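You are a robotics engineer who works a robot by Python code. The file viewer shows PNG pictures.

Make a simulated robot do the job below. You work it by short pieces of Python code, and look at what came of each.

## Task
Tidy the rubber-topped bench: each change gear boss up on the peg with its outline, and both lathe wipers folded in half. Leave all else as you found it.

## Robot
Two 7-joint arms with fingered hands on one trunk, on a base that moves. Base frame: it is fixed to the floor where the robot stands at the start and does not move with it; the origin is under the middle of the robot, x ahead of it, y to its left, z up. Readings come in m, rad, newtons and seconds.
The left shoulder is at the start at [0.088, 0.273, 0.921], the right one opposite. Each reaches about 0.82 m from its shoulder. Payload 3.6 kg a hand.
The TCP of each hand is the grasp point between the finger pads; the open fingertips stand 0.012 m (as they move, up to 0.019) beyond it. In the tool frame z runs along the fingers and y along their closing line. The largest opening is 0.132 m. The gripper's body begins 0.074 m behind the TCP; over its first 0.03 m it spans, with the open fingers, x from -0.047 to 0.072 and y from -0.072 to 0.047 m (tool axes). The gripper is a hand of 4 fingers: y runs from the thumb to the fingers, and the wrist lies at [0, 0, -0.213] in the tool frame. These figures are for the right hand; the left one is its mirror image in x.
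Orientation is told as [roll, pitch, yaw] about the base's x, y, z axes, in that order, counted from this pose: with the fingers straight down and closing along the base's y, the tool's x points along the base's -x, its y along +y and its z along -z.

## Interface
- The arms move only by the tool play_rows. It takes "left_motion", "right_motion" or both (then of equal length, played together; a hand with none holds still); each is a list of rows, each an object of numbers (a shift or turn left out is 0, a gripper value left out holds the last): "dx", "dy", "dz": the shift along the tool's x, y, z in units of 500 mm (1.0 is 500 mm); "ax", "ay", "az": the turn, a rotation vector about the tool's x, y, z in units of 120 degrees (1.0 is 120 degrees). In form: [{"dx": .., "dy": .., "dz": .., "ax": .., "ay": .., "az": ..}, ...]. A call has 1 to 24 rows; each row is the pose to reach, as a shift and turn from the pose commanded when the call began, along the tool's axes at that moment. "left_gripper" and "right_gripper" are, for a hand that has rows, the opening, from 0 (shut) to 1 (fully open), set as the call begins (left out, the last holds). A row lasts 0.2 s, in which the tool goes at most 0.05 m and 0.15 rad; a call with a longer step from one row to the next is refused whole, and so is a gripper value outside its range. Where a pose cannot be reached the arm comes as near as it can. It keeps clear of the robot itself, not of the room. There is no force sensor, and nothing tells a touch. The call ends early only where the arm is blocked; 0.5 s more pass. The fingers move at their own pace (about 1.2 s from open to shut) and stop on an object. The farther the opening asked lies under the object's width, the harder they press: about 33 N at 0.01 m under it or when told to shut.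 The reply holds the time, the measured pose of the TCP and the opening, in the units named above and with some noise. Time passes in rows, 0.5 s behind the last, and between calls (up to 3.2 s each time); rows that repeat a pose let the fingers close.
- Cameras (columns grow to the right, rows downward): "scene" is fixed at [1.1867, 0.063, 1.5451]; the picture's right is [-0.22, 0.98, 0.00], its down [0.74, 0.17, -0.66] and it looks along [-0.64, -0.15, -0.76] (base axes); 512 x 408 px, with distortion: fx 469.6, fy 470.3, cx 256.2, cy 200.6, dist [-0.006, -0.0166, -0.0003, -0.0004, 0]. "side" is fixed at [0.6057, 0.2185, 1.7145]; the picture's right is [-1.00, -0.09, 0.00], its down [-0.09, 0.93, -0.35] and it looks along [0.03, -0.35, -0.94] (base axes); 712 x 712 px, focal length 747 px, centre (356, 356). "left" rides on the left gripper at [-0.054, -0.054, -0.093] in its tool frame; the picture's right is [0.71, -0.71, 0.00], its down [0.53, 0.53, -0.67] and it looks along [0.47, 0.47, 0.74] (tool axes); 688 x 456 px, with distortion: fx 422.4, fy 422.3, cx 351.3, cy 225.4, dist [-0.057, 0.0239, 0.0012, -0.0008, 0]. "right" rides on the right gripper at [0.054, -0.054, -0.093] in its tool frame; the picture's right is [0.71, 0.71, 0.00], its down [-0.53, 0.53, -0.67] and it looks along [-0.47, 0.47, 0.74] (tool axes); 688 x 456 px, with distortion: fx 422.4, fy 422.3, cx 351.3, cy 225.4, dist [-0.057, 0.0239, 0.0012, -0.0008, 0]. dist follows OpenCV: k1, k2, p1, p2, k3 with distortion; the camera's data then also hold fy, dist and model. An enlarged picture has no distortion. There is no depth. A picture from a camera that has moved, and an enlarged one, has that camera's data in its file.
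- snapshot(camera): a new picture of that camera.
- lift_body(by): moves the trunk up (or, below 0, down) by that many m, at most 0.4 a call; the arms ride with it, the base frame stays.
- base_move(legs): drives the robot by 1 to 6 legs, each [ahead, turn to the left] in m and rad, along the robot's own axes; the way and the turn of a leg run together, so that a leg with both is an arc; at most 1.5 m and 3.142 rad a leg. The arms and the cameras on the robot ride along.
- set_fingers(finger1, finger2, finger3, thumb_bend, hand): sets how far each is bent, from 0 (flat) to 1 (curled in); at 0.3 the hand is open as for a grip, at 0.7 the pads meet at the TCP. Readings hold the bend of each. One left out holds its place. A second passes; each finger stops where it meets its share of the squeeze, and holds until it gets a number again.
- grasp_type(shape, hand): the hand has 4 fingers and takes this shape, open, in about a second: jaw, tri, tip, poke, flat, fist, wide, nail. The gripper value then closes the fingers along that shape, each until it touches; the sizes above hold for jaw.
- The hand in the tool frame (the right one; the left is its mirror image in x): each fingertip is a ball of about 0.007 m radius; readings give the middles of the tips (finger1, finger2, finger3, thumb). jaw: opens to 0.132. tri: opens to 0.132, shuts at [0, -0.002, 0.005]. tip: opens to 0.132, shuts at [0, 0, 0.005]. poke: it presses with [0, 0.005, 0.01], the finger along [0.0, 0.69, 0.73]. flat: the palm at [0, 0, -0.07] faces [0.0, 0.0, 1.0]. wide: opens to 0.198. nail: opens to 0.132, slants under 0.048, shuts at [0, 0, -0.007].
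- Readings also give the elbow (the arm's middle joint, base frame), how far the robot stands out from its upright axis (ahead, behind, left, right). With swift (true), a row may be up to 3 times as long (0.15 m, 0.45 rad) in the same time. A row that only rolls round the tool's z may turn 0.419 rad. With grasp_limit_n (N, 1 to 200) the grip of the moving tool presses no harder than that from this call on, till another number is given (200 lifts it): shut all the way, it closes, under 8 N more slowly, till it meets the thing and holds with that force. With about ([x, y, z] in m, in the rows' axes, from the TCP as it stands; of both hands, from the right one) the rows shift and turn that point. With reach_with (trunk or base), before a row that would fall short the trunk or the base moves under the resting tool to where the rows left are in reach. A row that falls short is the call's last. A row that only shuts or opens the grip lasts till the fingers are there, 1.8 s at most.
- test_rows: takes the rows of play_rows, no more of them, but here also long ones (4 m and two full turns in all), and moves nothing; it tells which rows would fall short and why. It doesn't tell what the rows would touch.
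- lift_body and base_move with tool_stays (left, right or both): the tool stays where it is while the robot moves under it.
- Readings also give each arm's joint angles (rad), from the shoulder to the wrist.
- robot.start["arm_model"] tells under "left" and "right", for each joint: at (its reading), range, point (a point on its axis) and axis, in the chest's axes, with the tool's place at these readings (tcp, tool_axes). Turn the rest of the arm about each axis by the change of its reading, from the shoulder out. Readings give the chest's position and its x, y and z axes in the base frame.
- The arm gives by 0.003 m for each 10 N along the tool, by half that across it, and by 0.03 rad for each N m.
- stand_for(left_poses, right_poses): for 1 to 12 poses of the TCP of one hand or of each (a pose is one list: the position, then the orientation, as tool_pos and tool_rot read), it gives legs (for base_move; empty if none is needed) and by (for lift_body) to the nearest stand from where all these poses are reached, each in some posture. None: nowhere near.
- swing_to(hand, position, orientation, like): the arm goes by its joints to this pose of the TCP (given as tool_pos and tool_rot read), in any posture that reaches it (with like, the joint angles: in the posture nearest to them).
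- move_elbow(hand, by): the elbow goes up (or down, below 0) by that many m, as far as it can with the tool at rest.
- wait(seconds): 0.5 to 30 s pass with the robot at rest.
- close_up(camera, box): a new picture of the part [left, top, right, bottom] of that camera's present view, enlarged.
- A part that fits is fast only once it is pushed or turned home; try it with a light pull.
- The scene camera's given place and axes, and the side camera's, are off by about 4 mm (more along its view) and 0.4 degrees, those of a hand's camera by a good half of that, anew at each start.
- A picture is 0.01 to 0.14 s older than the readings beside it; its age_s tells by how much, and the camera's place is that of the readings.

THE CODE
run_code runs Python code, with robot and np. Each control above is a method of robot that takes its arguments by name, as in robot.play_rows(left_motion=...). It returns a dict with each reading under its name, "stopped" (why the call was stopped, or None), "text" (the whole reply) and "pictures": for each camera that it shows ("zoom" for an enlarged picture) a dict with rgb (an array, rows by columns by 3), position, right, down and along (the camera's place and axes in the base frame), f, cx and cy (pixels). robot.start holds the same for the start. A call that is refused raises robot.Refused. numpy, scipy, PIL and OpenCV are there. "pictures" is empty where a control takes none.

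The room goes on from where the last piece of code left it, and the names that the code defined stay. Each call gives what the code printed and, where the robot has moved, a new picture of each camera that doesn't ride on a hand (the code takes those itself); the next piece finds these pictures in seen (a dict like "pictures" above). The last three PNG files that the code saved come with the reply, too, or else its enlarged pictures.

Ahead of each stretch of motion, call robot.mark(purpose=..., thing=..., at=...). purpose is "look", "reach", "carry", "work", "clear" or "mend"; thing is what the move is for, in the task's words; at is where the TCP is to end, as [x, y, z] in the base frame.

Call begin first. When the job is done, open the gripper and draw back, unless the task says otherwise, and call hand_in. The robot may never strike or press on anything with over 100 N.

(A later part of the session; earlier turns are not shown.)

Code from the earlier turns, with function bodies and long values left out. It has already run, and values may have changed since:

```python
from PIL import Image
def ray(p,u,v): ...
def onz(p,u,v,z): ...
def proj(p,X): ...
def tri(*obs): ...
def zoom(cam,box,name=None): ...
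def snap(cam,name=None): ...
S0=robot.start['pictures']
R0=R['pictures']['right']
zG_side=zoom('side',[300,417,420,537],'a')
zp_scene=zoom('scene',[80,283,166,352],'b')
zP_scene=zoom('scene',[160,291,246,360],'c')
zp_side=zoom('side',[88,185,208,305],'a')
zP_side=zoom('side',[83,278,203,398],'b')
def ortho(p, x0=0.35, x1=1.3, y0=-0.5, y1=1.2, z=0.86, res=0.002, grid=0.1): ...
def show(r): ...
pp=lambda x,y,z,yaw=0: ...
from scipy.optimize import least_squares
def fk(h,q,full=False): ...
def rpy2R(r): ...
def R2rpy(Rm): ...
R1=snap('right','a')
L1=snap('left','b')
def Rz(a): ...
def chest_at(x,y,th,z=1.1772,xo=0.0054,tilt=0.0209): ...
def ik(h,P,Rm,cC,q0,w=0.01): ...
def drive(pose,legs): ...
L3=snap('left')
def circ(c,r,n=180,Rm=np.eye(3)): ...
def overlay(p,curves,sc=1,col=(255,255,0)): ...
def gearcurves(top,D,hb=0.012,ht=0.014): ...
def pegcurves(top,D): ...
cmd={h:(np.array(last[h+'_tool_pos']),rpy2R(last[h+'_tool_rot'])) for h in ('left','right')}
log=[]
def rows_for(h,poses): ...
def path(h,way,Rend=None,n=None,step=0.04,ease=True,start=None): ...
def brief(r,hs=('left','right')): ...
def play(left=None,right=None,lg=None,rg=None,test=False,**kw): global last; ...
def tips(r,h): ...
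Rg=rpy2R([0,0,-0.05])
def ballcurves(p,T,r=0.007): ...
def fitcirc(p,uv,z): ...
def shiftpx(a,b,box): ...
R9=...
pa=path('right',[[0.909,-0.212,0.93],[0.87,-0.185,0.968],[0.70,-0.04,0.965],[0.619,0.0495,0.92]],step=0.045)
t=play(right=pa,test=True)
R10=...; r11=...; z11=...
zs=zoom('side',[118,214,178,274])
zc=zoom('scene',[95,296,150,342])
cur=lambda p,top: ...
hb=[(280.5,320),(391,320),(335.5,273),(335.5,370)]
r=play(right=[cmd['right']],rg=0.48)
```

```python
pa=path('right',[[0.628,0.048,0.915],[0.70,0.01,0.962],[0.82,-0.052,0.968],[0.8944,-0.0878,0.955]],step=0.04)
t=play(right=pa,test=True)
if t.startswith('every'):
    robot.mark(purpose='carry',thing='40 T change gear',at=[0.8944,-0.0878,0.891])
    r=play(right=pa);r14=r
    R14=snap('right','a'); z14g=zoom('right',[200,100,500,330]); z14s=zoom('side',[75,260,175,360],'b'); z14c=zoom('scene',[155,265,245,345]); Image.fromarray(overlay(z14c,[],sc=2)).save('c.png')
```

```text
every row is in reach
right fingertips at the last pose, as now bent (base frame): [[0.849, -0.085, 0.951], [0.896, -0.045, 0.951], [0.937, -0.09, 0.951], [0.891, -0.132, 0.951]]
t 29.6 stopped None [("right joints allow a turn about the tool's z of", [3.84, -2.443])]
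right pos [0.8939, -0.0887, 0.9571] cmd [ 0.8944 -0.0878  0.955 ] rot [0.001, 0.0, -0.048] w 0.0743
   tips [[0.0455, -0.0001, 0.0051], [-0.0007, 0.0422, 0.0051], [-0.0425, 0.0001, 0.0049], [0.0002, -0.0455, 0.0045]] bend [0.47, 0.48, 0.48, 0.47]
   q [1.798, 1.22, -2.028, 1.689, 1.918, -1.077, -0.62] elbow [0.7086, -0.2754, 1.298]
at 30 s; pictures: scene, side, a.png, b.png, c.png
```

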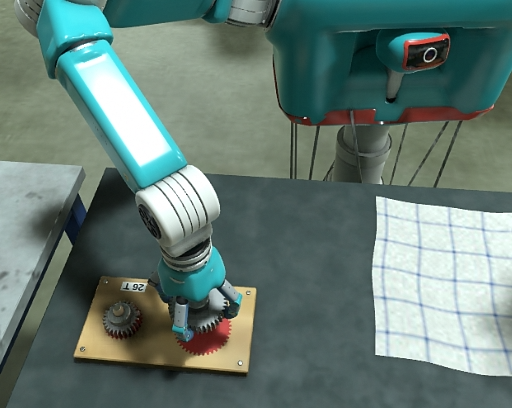

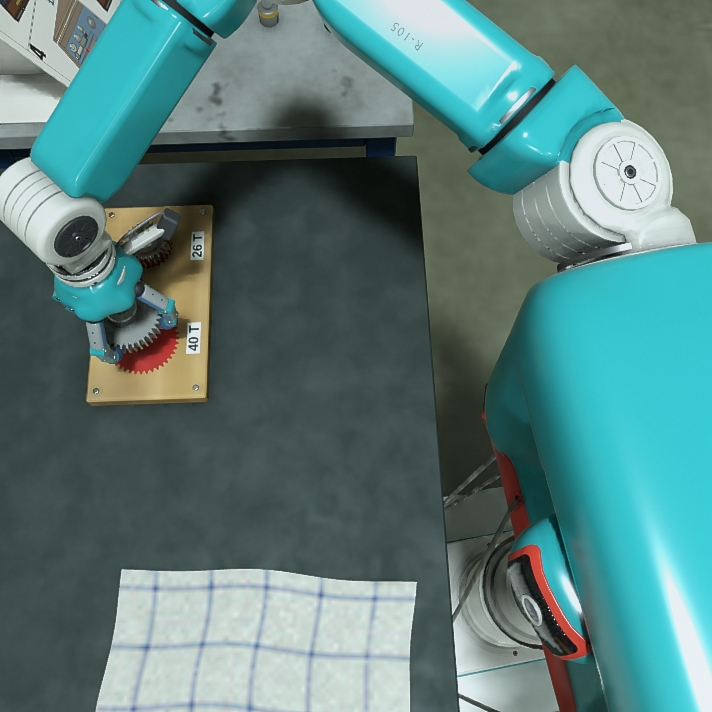

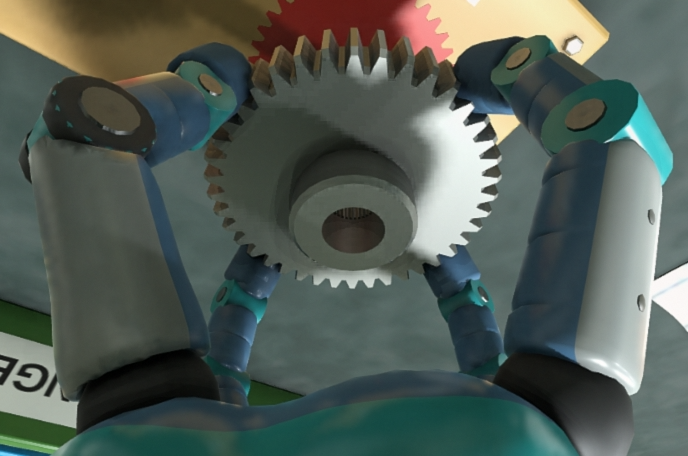

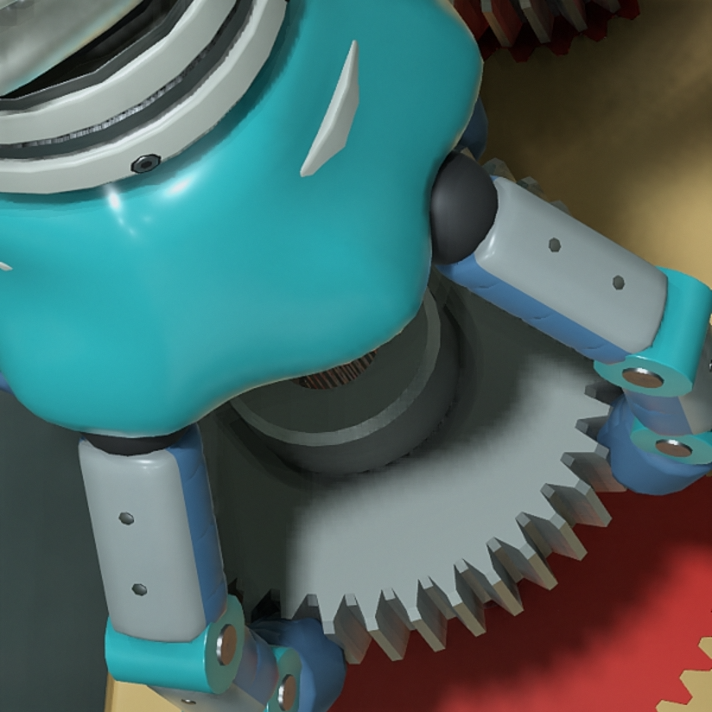

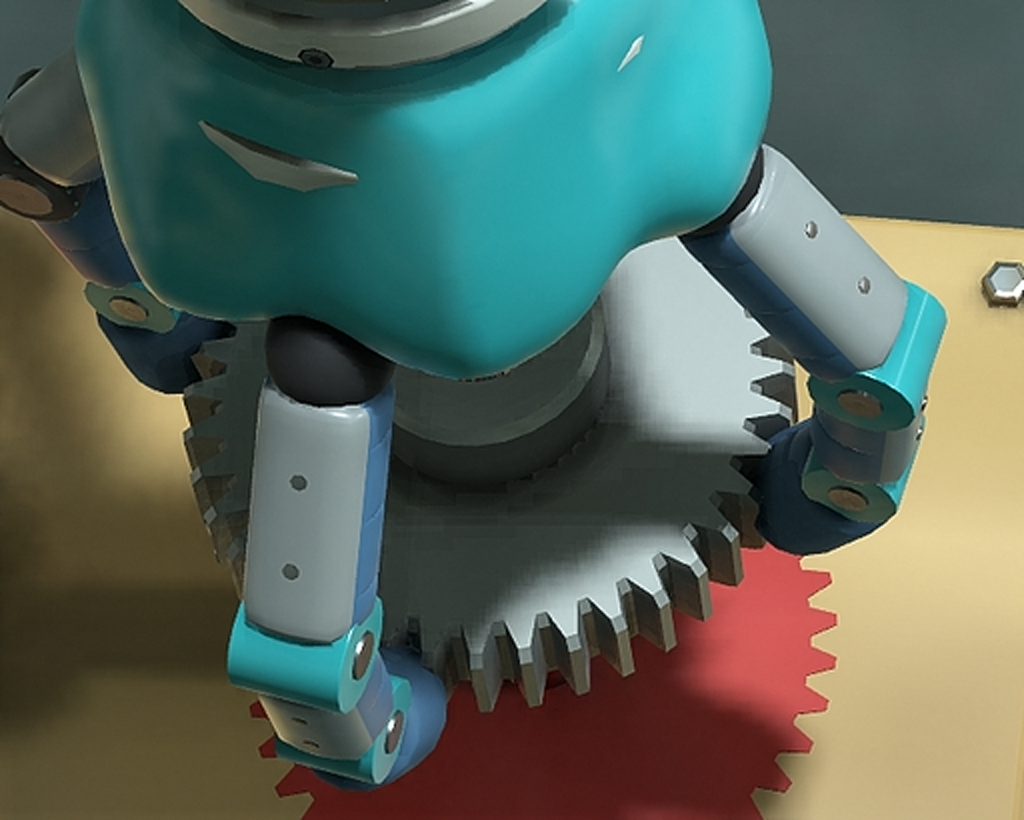

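```python
z14p=zoom('right',[230,0,480,165],'a'); Image.fromarray(z14g['rgb']).save('b.png')
def fitfix(p,uv,z,r):
    X=np.array([onz(p,u,v,z) for u,v in uv])[:,:2]
    s=least_squares(lambda a:np.linalg.norm(X-a[:2],axis=1)-r,[0.892,-0.088]);return s.x,np.abs(s.fun).max()
# boss top face edge (inner edge of chamfer); radius from the small gear's picture
print('r top',fitcirc(zG_side,[(272,334),(437,334),(354.5,252),(354.5,416)],0.888))
es=[(250,411),(275,426),(305,433),(340,430),(375,416),(403,390),(422,355),(428,320)]
ec=[(u/2-.25,v/2-.25) for u,v in [(400,417),(430,428),(470,431),(510,423),(550,400),(578,368),(590,330)]]
for z in (0.968,0.970,0.972,0.974): print(z,fitfix(z14s,es,z,0.0155),fitfix(z14c,ec,z,0.0155), onz(zP_side,295,284,0.9228)[:2],onz(zP_scene,240.5,140,0.9228)[:2])
```

```text
r top (array([0.617 , 0.0505, 0.0155]), np.float64(1.6118874699976374e-05))
0.968 (array([ 0.8924, -0.0907]), np.float64(0.00033391031463508164)) (array([ 0.8889, -0.0897]), np.float64(0.0003472831141675785)) [ 0.8914 -0.0883] [ 0.8916 -0.0871]
0.97 (array([ 0.8917, -0.0899]), np.float64(0.0003074869760075344)) (array([ 0.8899, -0.0893]), np.float64(0.00032486389262370227)) [ 0.8914 -0.0883] [ 0.8916 -0.0871]
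0.972 (array([ 0.8909, -0.0891]), np.float64(0.0002812340703943761)) (array([ 0.8909, -0.0888]), np.float64(0.00030263185780560545)) [ 0.8914 -0.0883] [ 0.8916 -0.0871]
0.974 (array([ 0.8902, -0.0884]), np.float64(0.00025515179358875234)) (array([ 0.8918, -0.0883]), np.float64(0.00028058560332946264)) [ 0.8914 -0.0883] [ 0.8916 -0.0871]
at 30 s; pictures: a.png, b.png
```

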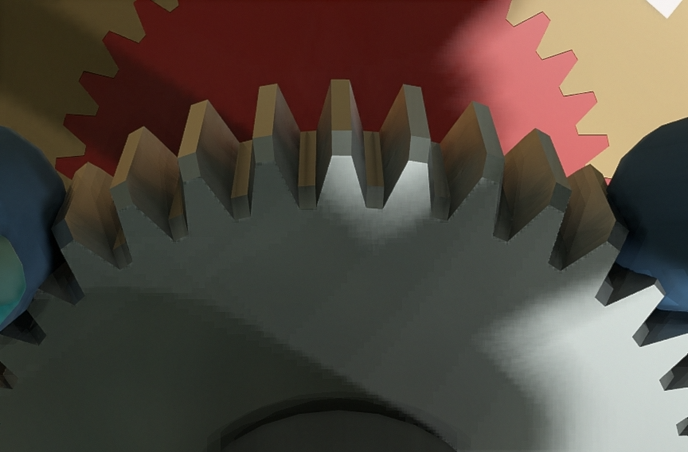

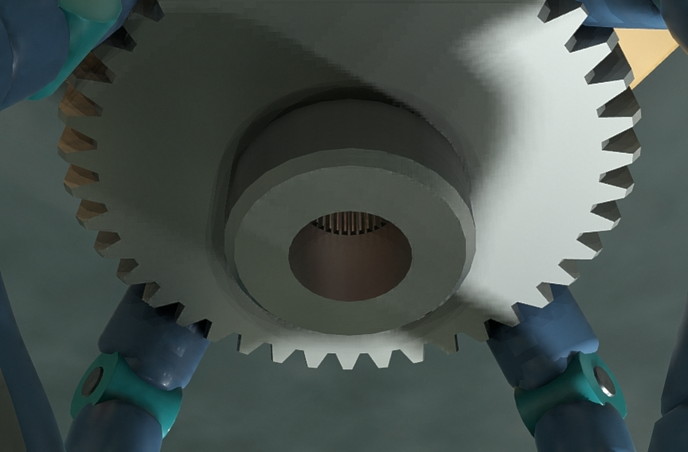

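```python
ot=[(56,165),(65,120),(81,76),(104,35),(134,2),(545,16),(575,54),(597,96),(609,141)]
pg=fitfix(z14p,ot,0.877,0.044);bo=fitcirc(z14g,[(289,256),(412,256),(350.5,211),(350.5,300.5)],0.969);print(pg,bo)
off=bo[0][:2]-pg[0];print(off)
if np.linalg.norm(off-[-0.0006,-0.0012])<0.002:
    xy=list(np.array([0.8944,-0.0878])-(off+[-0.0006,-0.0012])/2)
    robot.mark(purpose='carry',thing='40 T change gear',at=[float(xy[0]),float(xy[1]),0.891])
    r=play(right=[(np.array(xy+[z]),Rg) for z in (0.946,0.938,0.931,0.925,0.920)])
    R15=snap('right','a'); sh=shiftpx(R14,R15,(270,110,430,280));print(sh)
    if r['stopped'] is None and r['right_tool_pos'][2]<0.9242 and np.hypot(*sh[0])<4:
        r=play(right=[(np.array(xy+[z]),Rg) for z in (0.911,0.903,0.897,0.893,0.891)])
        R16=snap('right','b');print(shiftpx(R14,R16,(270,110,430,280)))
        z16s=zoom('side',[70,265,210,405],'c')
```

```text
(array([ 0.893 , -0.0883]), np.float64(0.00020420014300936984)) (array([ 0.8921, -0.0886,  0.0082]), np.float64(4.5288383023037865e-05))
[-0.0009 -0.0003]
t 31.1 stopped None [("right joints allow a turn about the tool's z of", [3.84, -2.443])]
right pos [0.8951, -0.0873, 0.9214] cmd [ 0.8951 -0.087   0.92  ] rot [0.001, -0.002, -0.049] w 0.0743
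   tips [[0.0455, -0.0001, 0.0051], [-0.0007, 0.0422, 0.0051], [-0.0425, 0.0001, 0.0049], [0.0002, -0.0455, 0.0045]] bend [0.47, 0.48, 0.48, 0.47]
   q [1.723, 1.18, -2.028, 1.665, 1.88, -1.012, -0.602] elbow [0.7159, -0.2718, 1.2809]
((0.03724967461930362, -0.4552647802960621), 0.7812184778849284)
t 32.6 stopped None [("right joints allow a turn about the tool's z of", [3.84, -2.443])]
right pos [0.8937, -0.0866, 0.8934] cmd [ 0.8951 -0.087   0.891 ] rot [0.002, -0.002, -0.05] w 0.0743
   tips [[0.0455, -0.0001, 0.0051], [-0.0007, 0.0422, 0.0051], [-0.0425, 0.0001, 0.0049], [0.0002, -0.0455, 0.0045]] bend [0.47, 0.48, 0.48, 0.47]
   q [1.684, 1.145, -2.059, 1.648, 1.864, -0.946, -0.597] elbow [0.7288, -0.2639, 1.2688]
((0.009678210160871004, -0.34901070823080715), 0.6045765010515849)
at 33 s; pictures: scene, side, a.png, b.png, c.png
```

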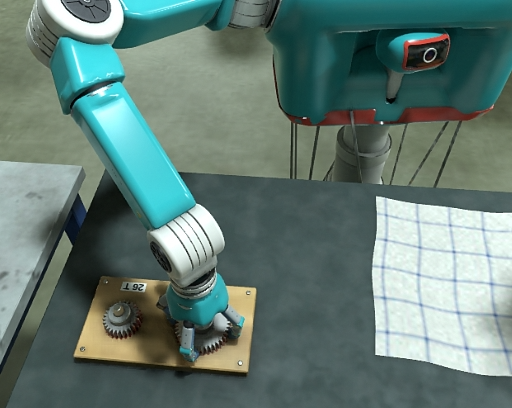

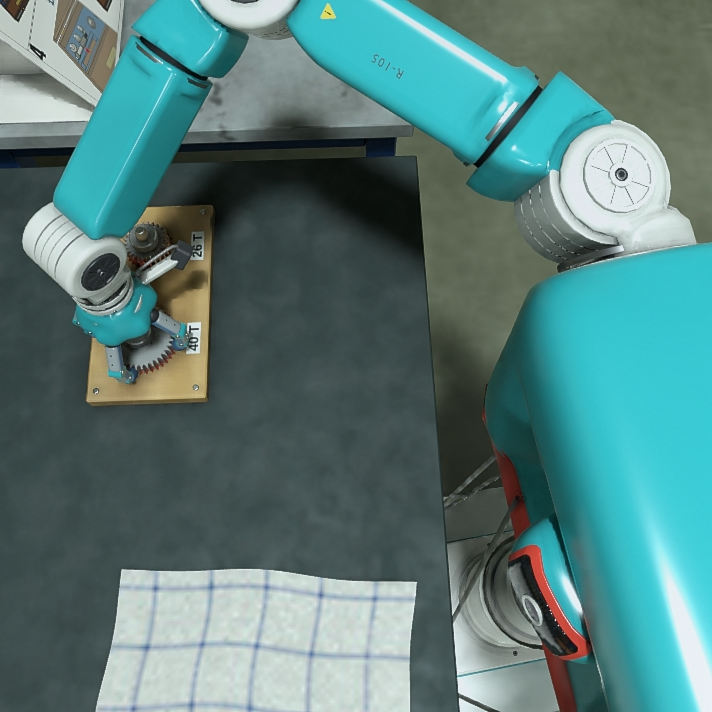

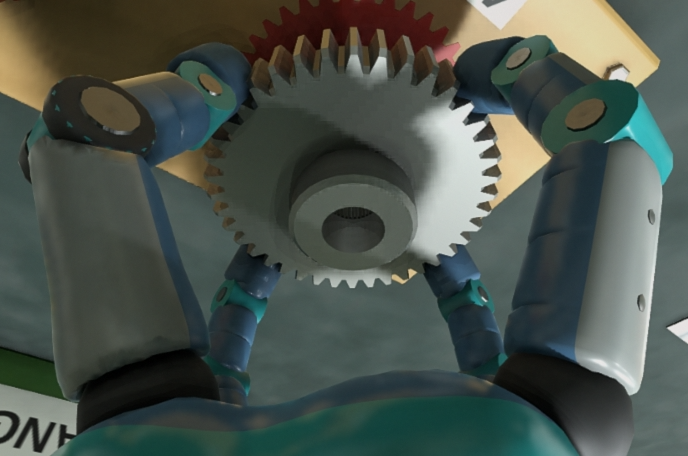

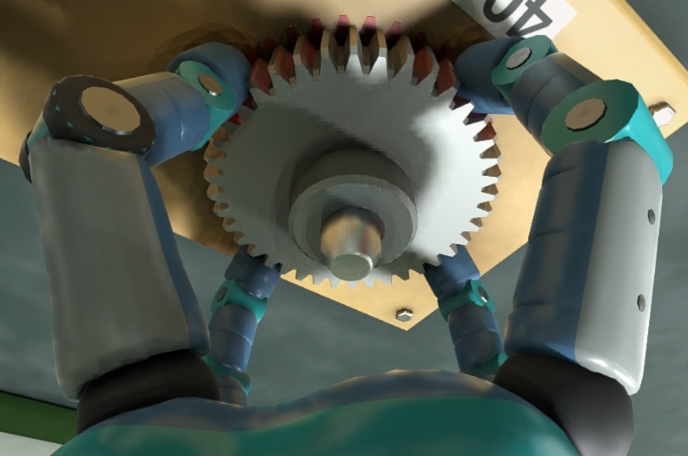

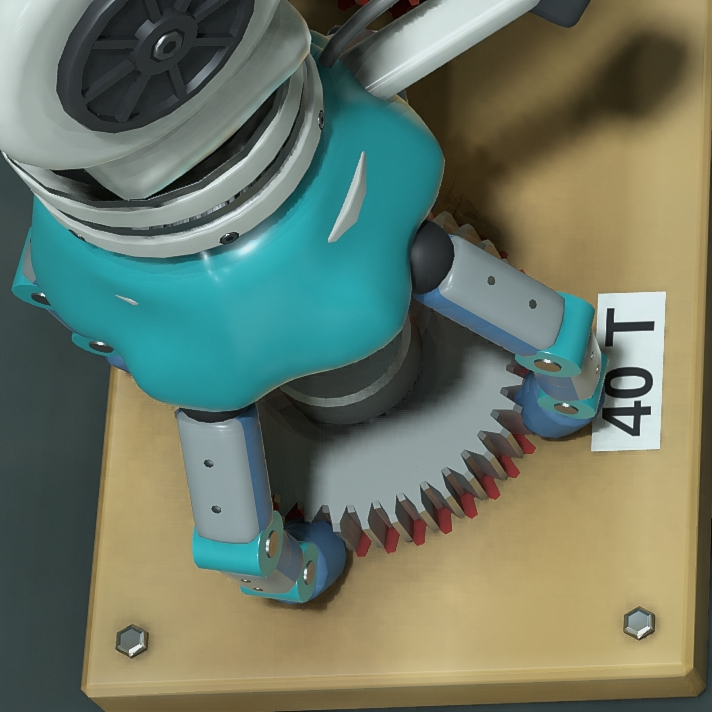

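```python
zoom('side',[100,545,440,712],'a'); zoom('scene',[355,315,455,395],'b'); zoom('scene',[355,180,455,260],'c')
```

```text
at 33 s; pictures: a.png, b.png, c.png
```

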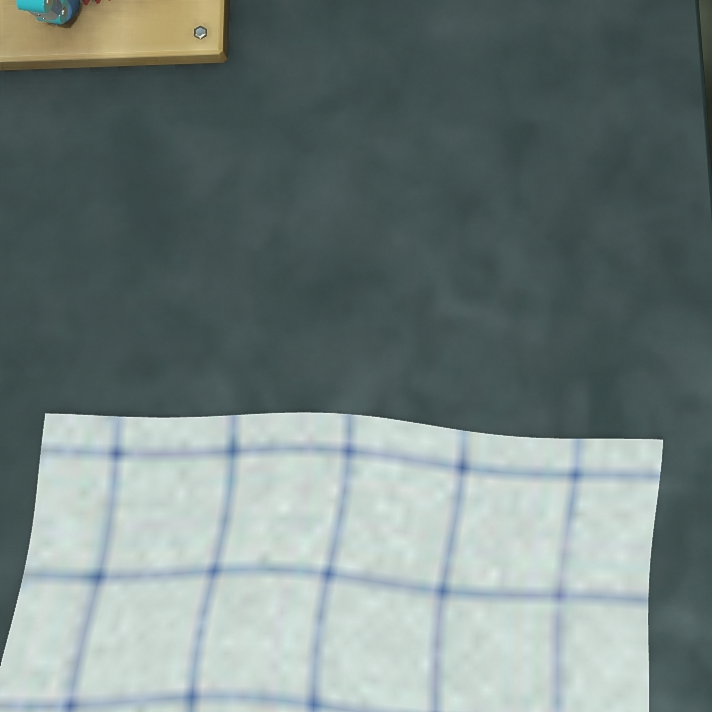

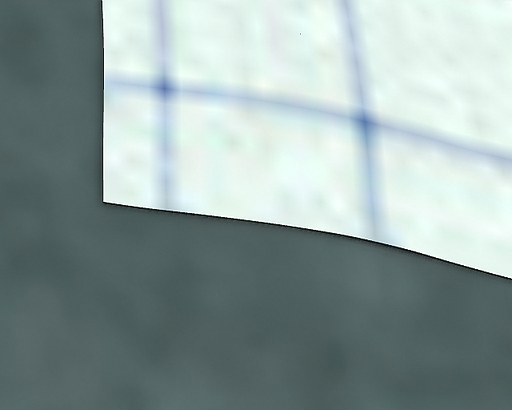

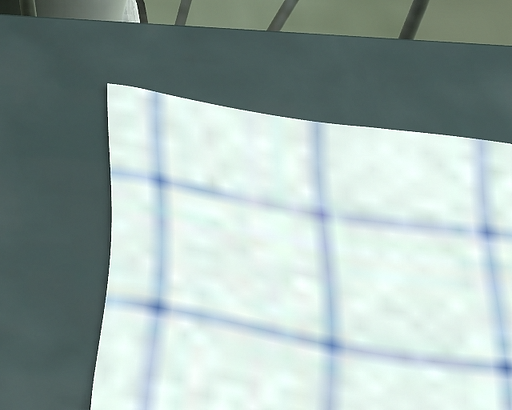

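```python
cmd['left']=(np.mean([l[0]['left_tool_pos'] for l in log],0),rpy2R(np.mean([l[0]['left_tool_rot'] for l in log],0)));print(cmd['left'][0],np.std([l[0]['left_tool_pos'] for l in log],0))
thW=0.052
Rw=rpy2R([0,0,thW-np.pi/2])
pr=path('right',[[0.894,-0.086,0.93],[0.86,-0.05,0.968],[0.70,0.10,0.968],[0.586,0.175,0.94]],Rw,n=15)
pl=path('left',[[0.66,0.43,1.06],[0.571,0.418,0.94]],Rw,n=15)
t=play(left=pl,right=pr,test=True)
t2=play(left=path('left',[[0.571,0.418,0.868],[0.6,0.42,0.9],[0.7,0.425,0.97],[0.79,0.43,0.88],[0.86,0.435,0.88]],start=pl[-1],n=20),right=path('right',[[0.586,0.175,0.868],[0.61,0.177,0.9],[0.71,0.18,0.97],[0.8,0.187,0.88],[0.875,0.19,0.88]],start=pr[-1],n=20),test=True)
```

```text
[0.7279 0.4484 1.2713] [0.0007 0.0003 0.0004]
every row is in reach
left fingertips at the last pose, as now bent (base frame): [[0.575, 0.344, 0.937], [0.644, 0.421, 0.937], [0.567, 0.49, 0.937], [0.498, 0.413, 0.937]]
right fingertips at the last pose, as now bent (base frame): [[0.583, 0.221, 0.935], [0.628, 0.178, 0.936], [0.588, 0.133, 0.935], [0.54, 0.173, 0.935]]
every row is in reach
left fingertips at the last pose, as now bent (base frame): [[0.864, 0.361, 0.877], [0.933, 0.438, 0.877], [0.856, 0.507, 0.877], [0.787, 0.43, 0.877]]
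right fingertips at the last pose, as now bent (base frame): [[0.872, 0.235, 0.876], [0.917, 0.192, 0.876], [0.877, 0.147, 0.876], [0.83, 0.188, 0.876]]
at 33 s; pictures: scene, side
```

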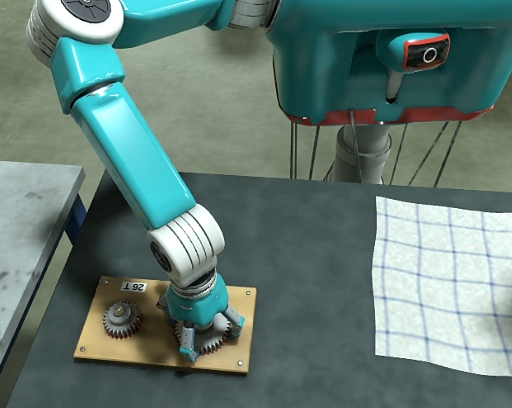

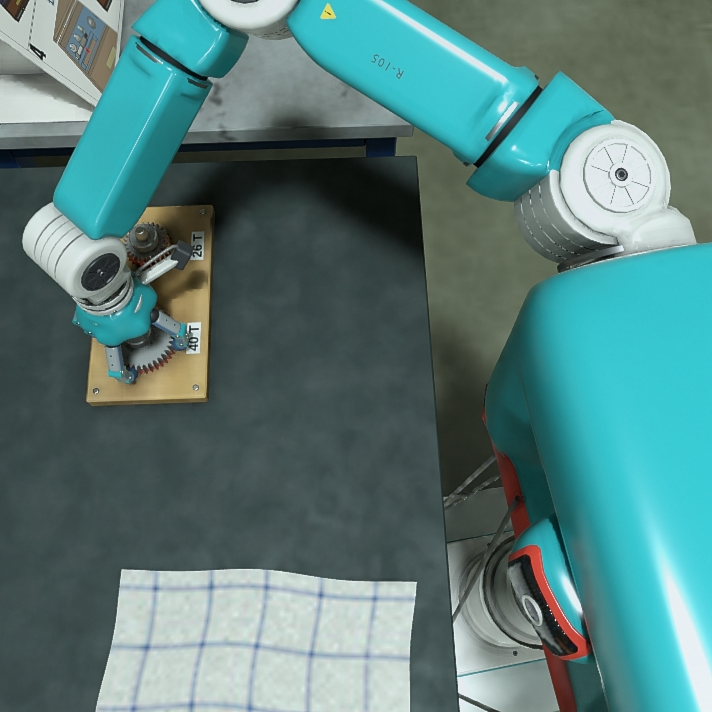

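```python
robot.mark(purpose='clear',thing='40 T change gear',at=[0.894,-0.086,0.93])
r=play(right=[cmd['right']],rg=0.76)
robot.mark(purpose='reach',thing='white lathe wiper, near corners',at=[0.586,0.175,0.868])
r=play(left=pl,right=pr)
if r['stopped'] is None:
    r=robot.grasp_type(shape='tip',hand='right'); r=robot.grasp_type(shape='tip',hand='left'); last=r; brief(r); r17=r
R17=snap('right'); L17=snap('left'); Image.fromarray(np.hstack([L17['rgb'],R17['rgb']])).save('a.png')
zoom('side',[70,190,290,410],'b'); zoom('scene',[60,250,270,400],'c')
```

```text
t 34.3 stopped None [("right joints allow a turn about the tool's z of", [3.84, -2.443])]
right pos [0.8937, -0.0874, 0.8921] cmd [ 0.8951 -0.087   0.891 ] rot [0.001, -0.002, -0.05] w 0.1012
   tips [[0.0576, -0.0003, 0.0047], [-0.0003, 0.0568, 0.0045], [-0.0569, 0.0, 0.0065], [-0.0007, -0.0573, 0.0054]] bend [0.39, 0.4, 0.4, 0.39]
   q [1.682, 1.143, -2.059, 1.646, 1.862, -0.944, -0.595] elbow [0.7247, -0.263, 1.2678]
t 38.5 stopped None [("left joints allow a turn about the tool's z of", [1.047, -4.712]), ("right joints allow a turn about the tool's z of", [1.047, -5.236])]
left pos [0.5719, 0.4178, 0.9425] cmd [0.571 0.418 0.94 ] rot [0.0, 0.0, -1.517] w 0.1322
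   tips [[-0.0728, -0.0002, 0.0041], [0.0004, 0.0728, 0.0047], [0.0728, 0.0, 0.0056], [0.0, -0.0729, 0.0057]] bend [0.3, 0.3, 0.3, 0.3]
   q [1.393, 1.162, -1.435, 2.41, -1.662, 1.356, -1.817] elbow [0.4605, 0.6768, 1.2193]
right pos [0.5837, 0.1744, 0.9412] cmd [0.586 0.175 0.94 ] rot [0.002, -0.007, -1.513] w 0.1008
   tips [[0.0577, 0.0008, 0.005], [-0.0003, 0.0568, 0.0045], [-0.0569, 0.0, 0.0065], [-0.0007, -0.0573, 0.0054]] bend [0.39, 0.4, 0.4, 0.4]
   q [2.241, 0.325, -1.967, 2.159, 1.866, -0.674, 2.175] elbow [0.6728, 0.011, 1.3755]
t 40.3 stopped None []
left pos [0.5718, 0.4178, 0.9424] cmd [0.571 0.418 0.94 ] rot [0.0, 0.0, -1.517] w 0.1322
   tips [[-0.0955, 0.0002, -0.0086], [0.0004, 0.0728, 0.0047], [0.0949, 0.0002, -0.0083], [0.0, -0.0729, 0.0057]] bend [0.07, 0.3, 0.07, 0.28]
   q [1.393, 1.162, -1.435, 2.41, -1.66, 1.356, -1.817] elbow [0.4605, 0.6768, 1.2193]
right pos [0.5837, 0.1744, 0.9413] cmd [0.586 0.175 0.94 ] rot [0.002, -0.007, -1.513] w 0.131
   tips [[0.0957, -0.0003, -0.0079], [0.0005, 0.0721, 0.0049], [-0.0959, -0.0004, -0.0098], [0.0, -0.0737, 0.0053]] bend [0.06, 0.3, 0.06, 0.3]
   q [2.241, 0.325, -1.967, 2.159, 1.866, -0.674, 2.175] elbow [0.6728, 0.011, 1.3755]
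at 40 s; pictures: scene, side, a.png, b.png, c.png
```

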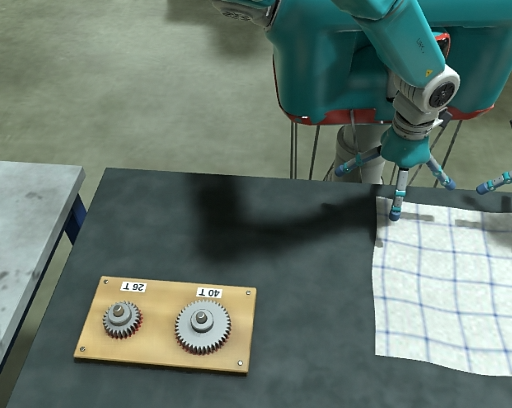

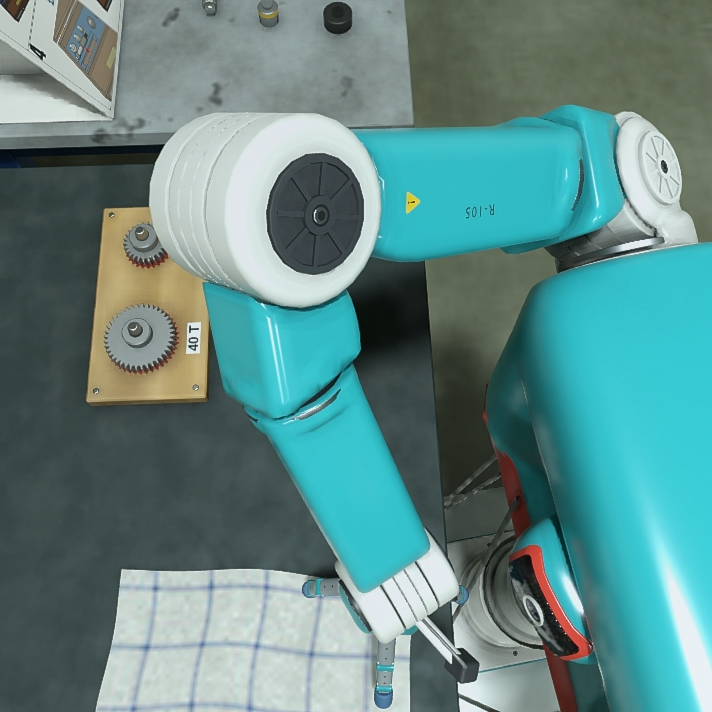

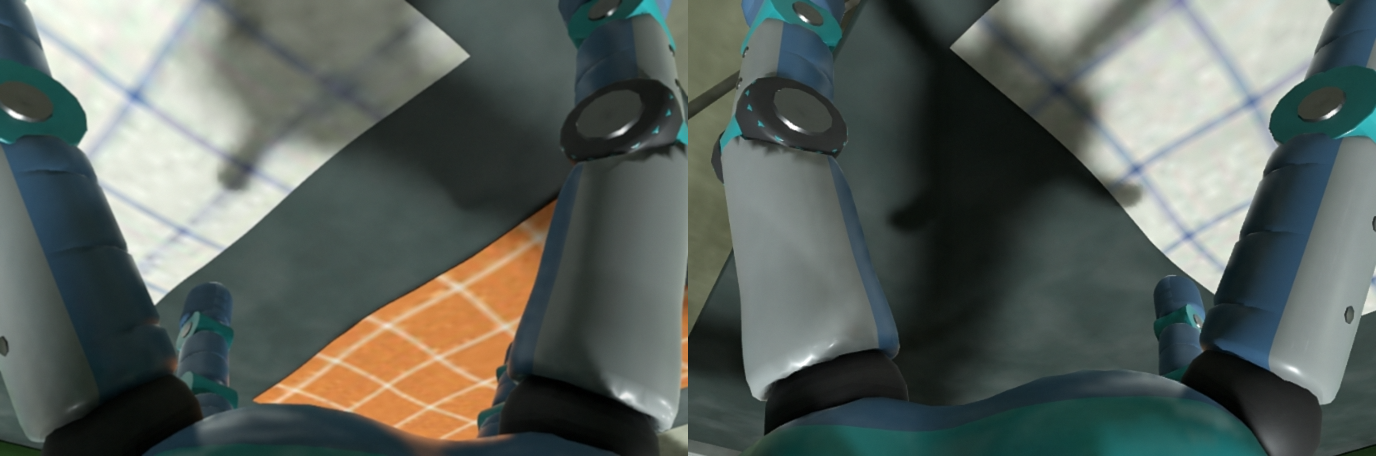

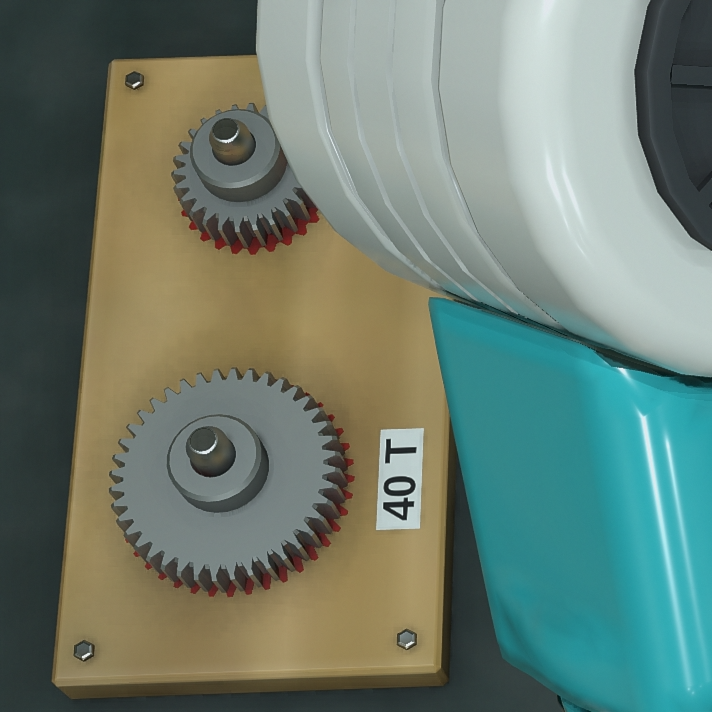

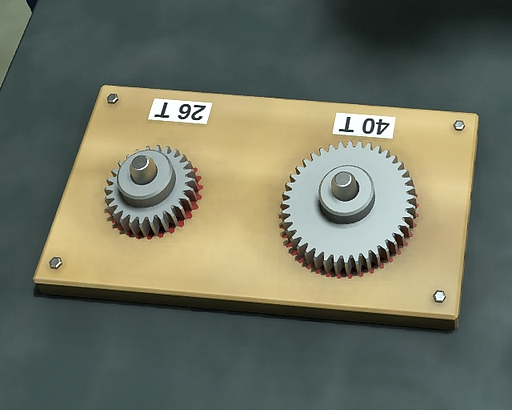

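```python
for z in (0.856,0.859): print(z,'L',onz(L17,470,56,z),onz(L17,406,0,z),onz(L17,300,187,z),'R',onz(R17,949-688,48,z),onz(R17,998-688,0,z),onz(R17,1100-688,185,z))
print(tri((L17,470,56),(L1,177,68),(L3,432,104)))
print(tri((R17,261,48),(R1,443,131),(R0,483,254),(S0['side'],416.5,582),(S0['scene'],376,196.5)))
a=ortho(L17,0.48,0.7,0.32,0.52,0.857,0.0004,0.02);b=ortho(R17,0.48,0.7,0.08,0.28,0.857,0.0004,0.02)
Image.fromarray(np.hstack([a,b])).save('a.png')
```

```text
0.856 L [0.5284 0.4421 0.856 ] [0.5354 0.4067 0.856 ] [0.6322 0.442  0.856 ] R [0.5483 0.1569 0.856 ] [0.549  0.1852 0.856 ] [0.6475 0.1612 0.856 ]
0.859 L [0.5283 0.4407 0.859 ] [0.5352 0.4059 0.859 ] [0.6304 0.4406 0.859 ] R [0.548  0.1581 0.859 ] [0.5486 0.1859 0.859 ] [0.6455 0.1623 0.859 ]
(array([0.5295, 0.4388, 0.862 ]), [0.0014493367335144962, 0.001856052651596071, 0.0004272863548327754])
(array([0.5463, 0.1572, 0.8591]), [0.0018343163428054643, 0.0016067419377699408, 0.000815666042910561, 0.002538213167592016, 0.0015425286382687296])
at 40 s; pictures: a.png
```

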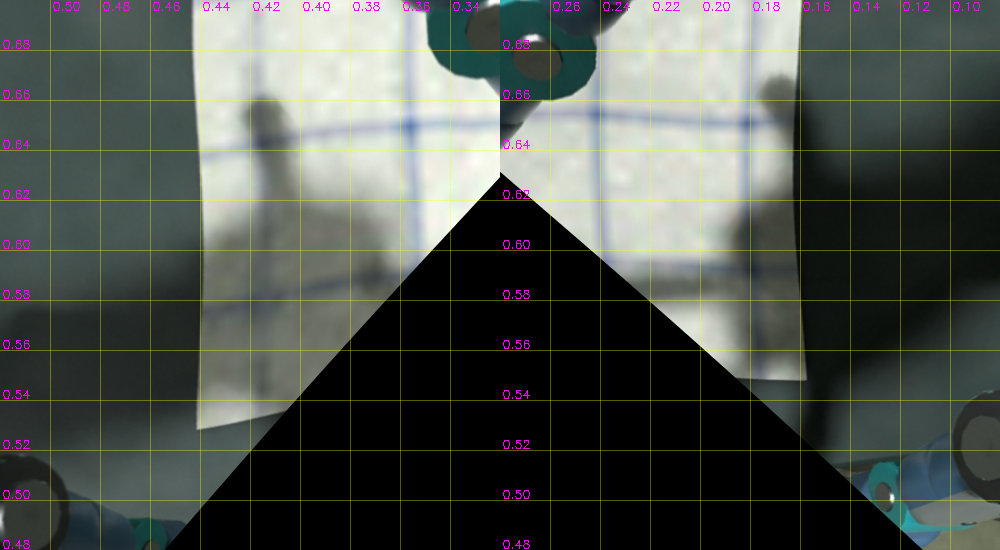

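```python
robot.mark(purpose='reach',thing='white lathe wiper, near corners',at=[0.588,0.179,0.868])
def down(h,xy,zs):
    p0=cmd[h][0];out=[]
    for i,z in enumerate(zs):
        a=min(1,(i+1)/3);out.append((np.r_[p0[:2]*(1-a)+np.array(xy)*a,z],cmd[h][1]))
    return out
zs=np.array([0.925,0.907,0.892,0.881,0.874,0.870,0.868])
r=play(left=down('left',[0.570,0.420],zs-0.001),right=down('right',[0.588,0.179],zs),lg=0.34,rg=0.34); r18=r
R18=snap('right'); L18=snap('left'); Image.fromarray(np.hstack([L18['rgb'],R18['rgb']])).save('a.png')
zoom('scene',[345,160,465,256],'b')
```

```text
t 42.3 stopped None [("left joints allow a turn about the tool's z of", [1.222, -5.061]), ("right joints allow a turn about the tool's z of", [0.175, -5.236])]
left pos [0.5721, 0.4191, 0.8672] cmd [0.57  0.42  0.867] rot [0.0, 0.0, -1.517] w 0.0379
   tips [[-0.0924, 0.0, -0.0059], [0.0004, 0.0002, -0.0114], [0.0923, 0.0001, -0.0059], [-0.0002, -0.0117, -0.0039]] bend [0.11, 0.79, 0.11, 0.6]
   q [1.239, 1.086, -1.532, 2.342, -1.892, 1.292, -1.803] elbow [0.4651, 0.6761, 1.1686]
right pos [0.5869, 0.1798, 0.8698] cmd [0.588 0.179 0.868] rot [0.002, -0.007, -1.513] w 0.0345
   tips [[0.0883, -0.0003, -0.0024], [0.0006, -0.0042, -0.0154], [-0.0931, 0.0, -0.0072], [-0.0005, -0.0107, -0.0048]] bend [0.13, 0.83, 0.09, 0.6]
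   q [2.1, 0.185, -2.065, 2.072, 1.641, -0.614, 2.325] elbow [0.6885, 0.0434, 1.3182]
at 44 s; pictures: scene, side, a.png, b.png
```

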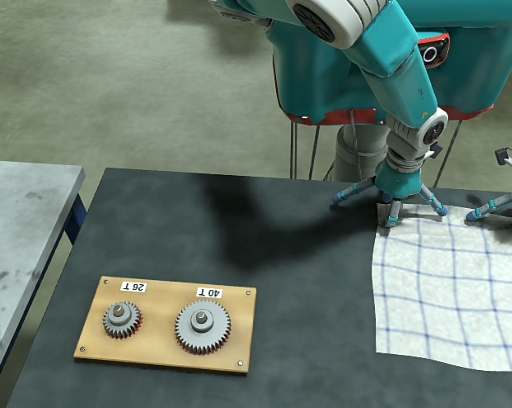

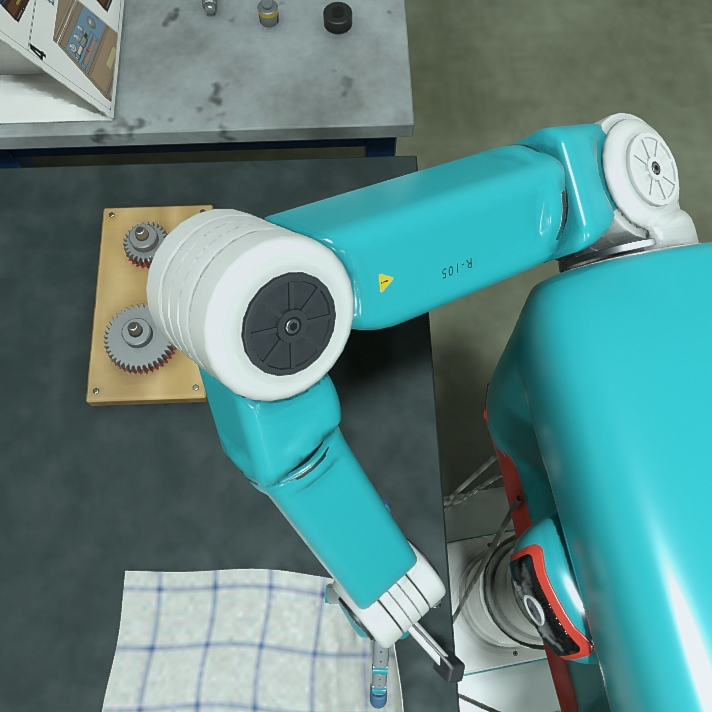

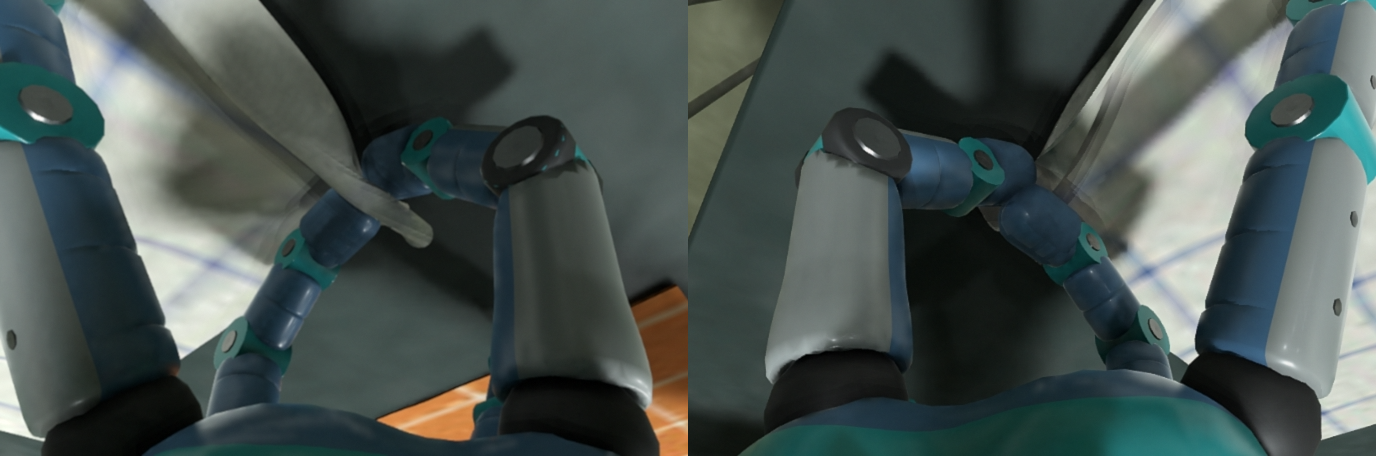

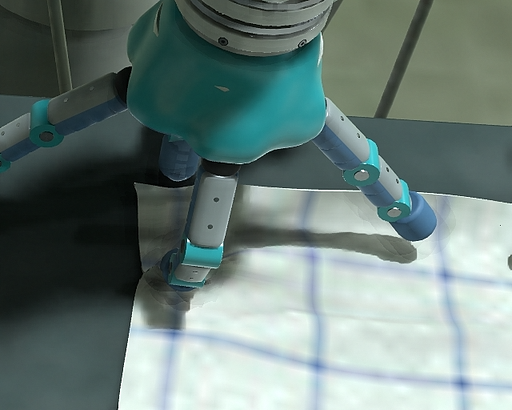

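```python
a=zoom('left',[230,80,500,280]);b=zoom('right',[200,80,470,280]);Image.fromarray(np.hstack([a['rgb'],b['rgb']])).save('a.png')
z=zoom('scene',[360,185,430,241]);Image.fromarray(overlay(z,ballcurves(z,tips(r18,'right')),sc=2)).save('b.png')
Image.fromarray(np.hstack([overlay(L18,ballcurves(L18,tips(r18,'left'))),overlay(R18,ballcurves(R18,tips(r18,'right')))])).save('c.png')
print(r18['text'])
```

```text
time: 42.3
left_tool_pos: [0.5721, 0.4191, 0.8672]
left_tool_rot: [0.0, 0.0, -1.517]
left_grip_width: 0.0379
left_shape: tip
left_bend: [0.11, 0.79, 0.11, 0.6]
left_fingertips: [[-0.0924, 0.0, -0.0059], [0.0004, 0.0002, -0.0114], [0.0923, 0.0001, -0.0059], [-0.0002, -0.0117, -0.0039]]
left_joint angles: [1.239, 1.086, -1.532, 2.342, -1.892, 1.292, -1.803]
left_elbow: [0.4651, 0.6761, 1.1686]
right_tool_pos: [0.5869, 0.1798, 0.8698]
right_tool_rot: [0.002, -0.007, -1.513]
right_grip_width: 0.0345
right_shape: tip
right_bend: [0.13, 0.83, 0.09, 0.6]
right_fingertips: [[0.0883, -0.0003, -0.0024], [0.0006, -0.0042, -0.0154], [-0.0931, 0.0, -0.0072], [-0.0005, -0.0107, -0.0048]]
right_joint angles: [2.1, 0.185, -2.065, 2.072, 1.641, -0.614, 2.325]
right_elbow: [0.6885, 0.0434, 1.3182]
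left joints allow a turn about the tool's z of: [1.222, -5.061]
right joints allow a turn about the tool's z of: [0.175, -5.236]
trunk travel left (down, up): [-0.454, 0.221]
robot x, y, heading: [0.3354, 0.1269, 0.272]
stands out: [0.391, 0.26, 0.564, 0.351]
chest position: [0.3406, 0.1283, 1.1769]
chest axes: [[0.9637, 0.2662, -0.0207], [-0.2662, 0.9639, -0.0003], [0.0199, 0.0058, 0.9998]]
at 44 s; pictures: a.png, b.png, c.png
```

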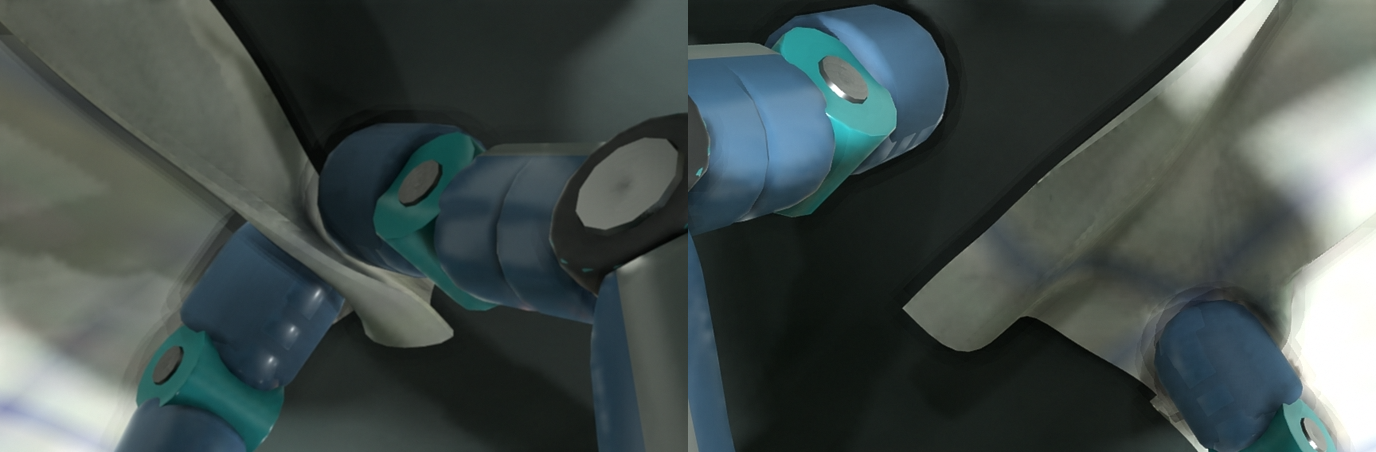

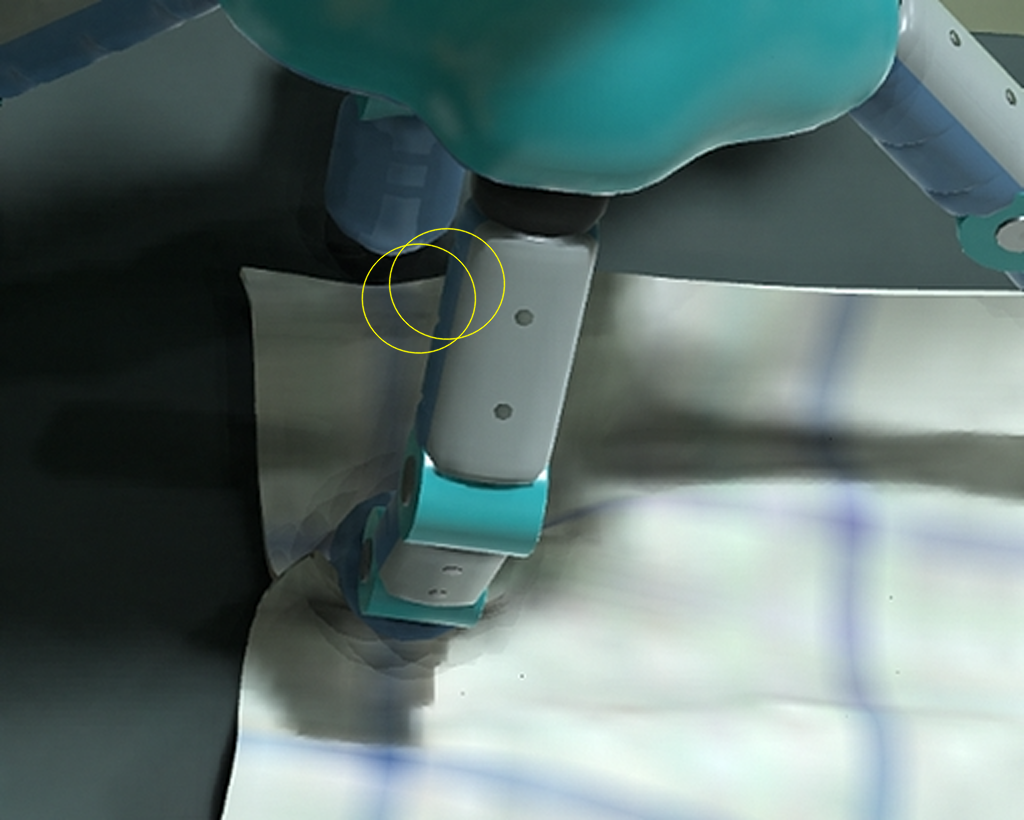

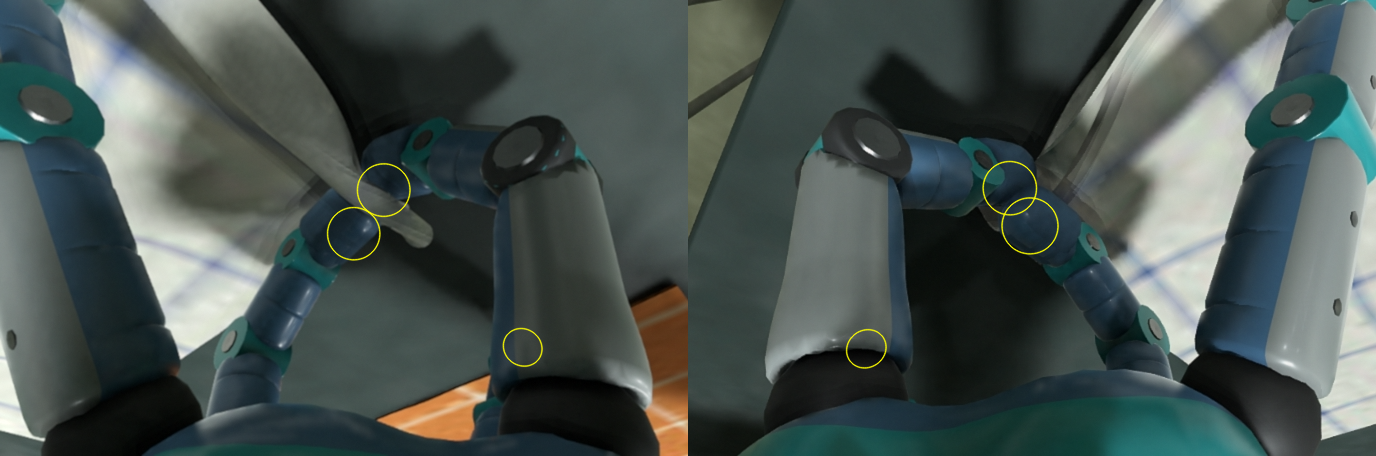

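```python
R19=snap('right'); L19=snap('left'); Image.fromarray(np.hstack([L19['rgb'],R19['rgb']])).save('a.png')
zoom('side',[300,560,460,712],'b'); snap('scene','c')
```

```text
at 44 s; pictures: a.png, b.png, c.png
```

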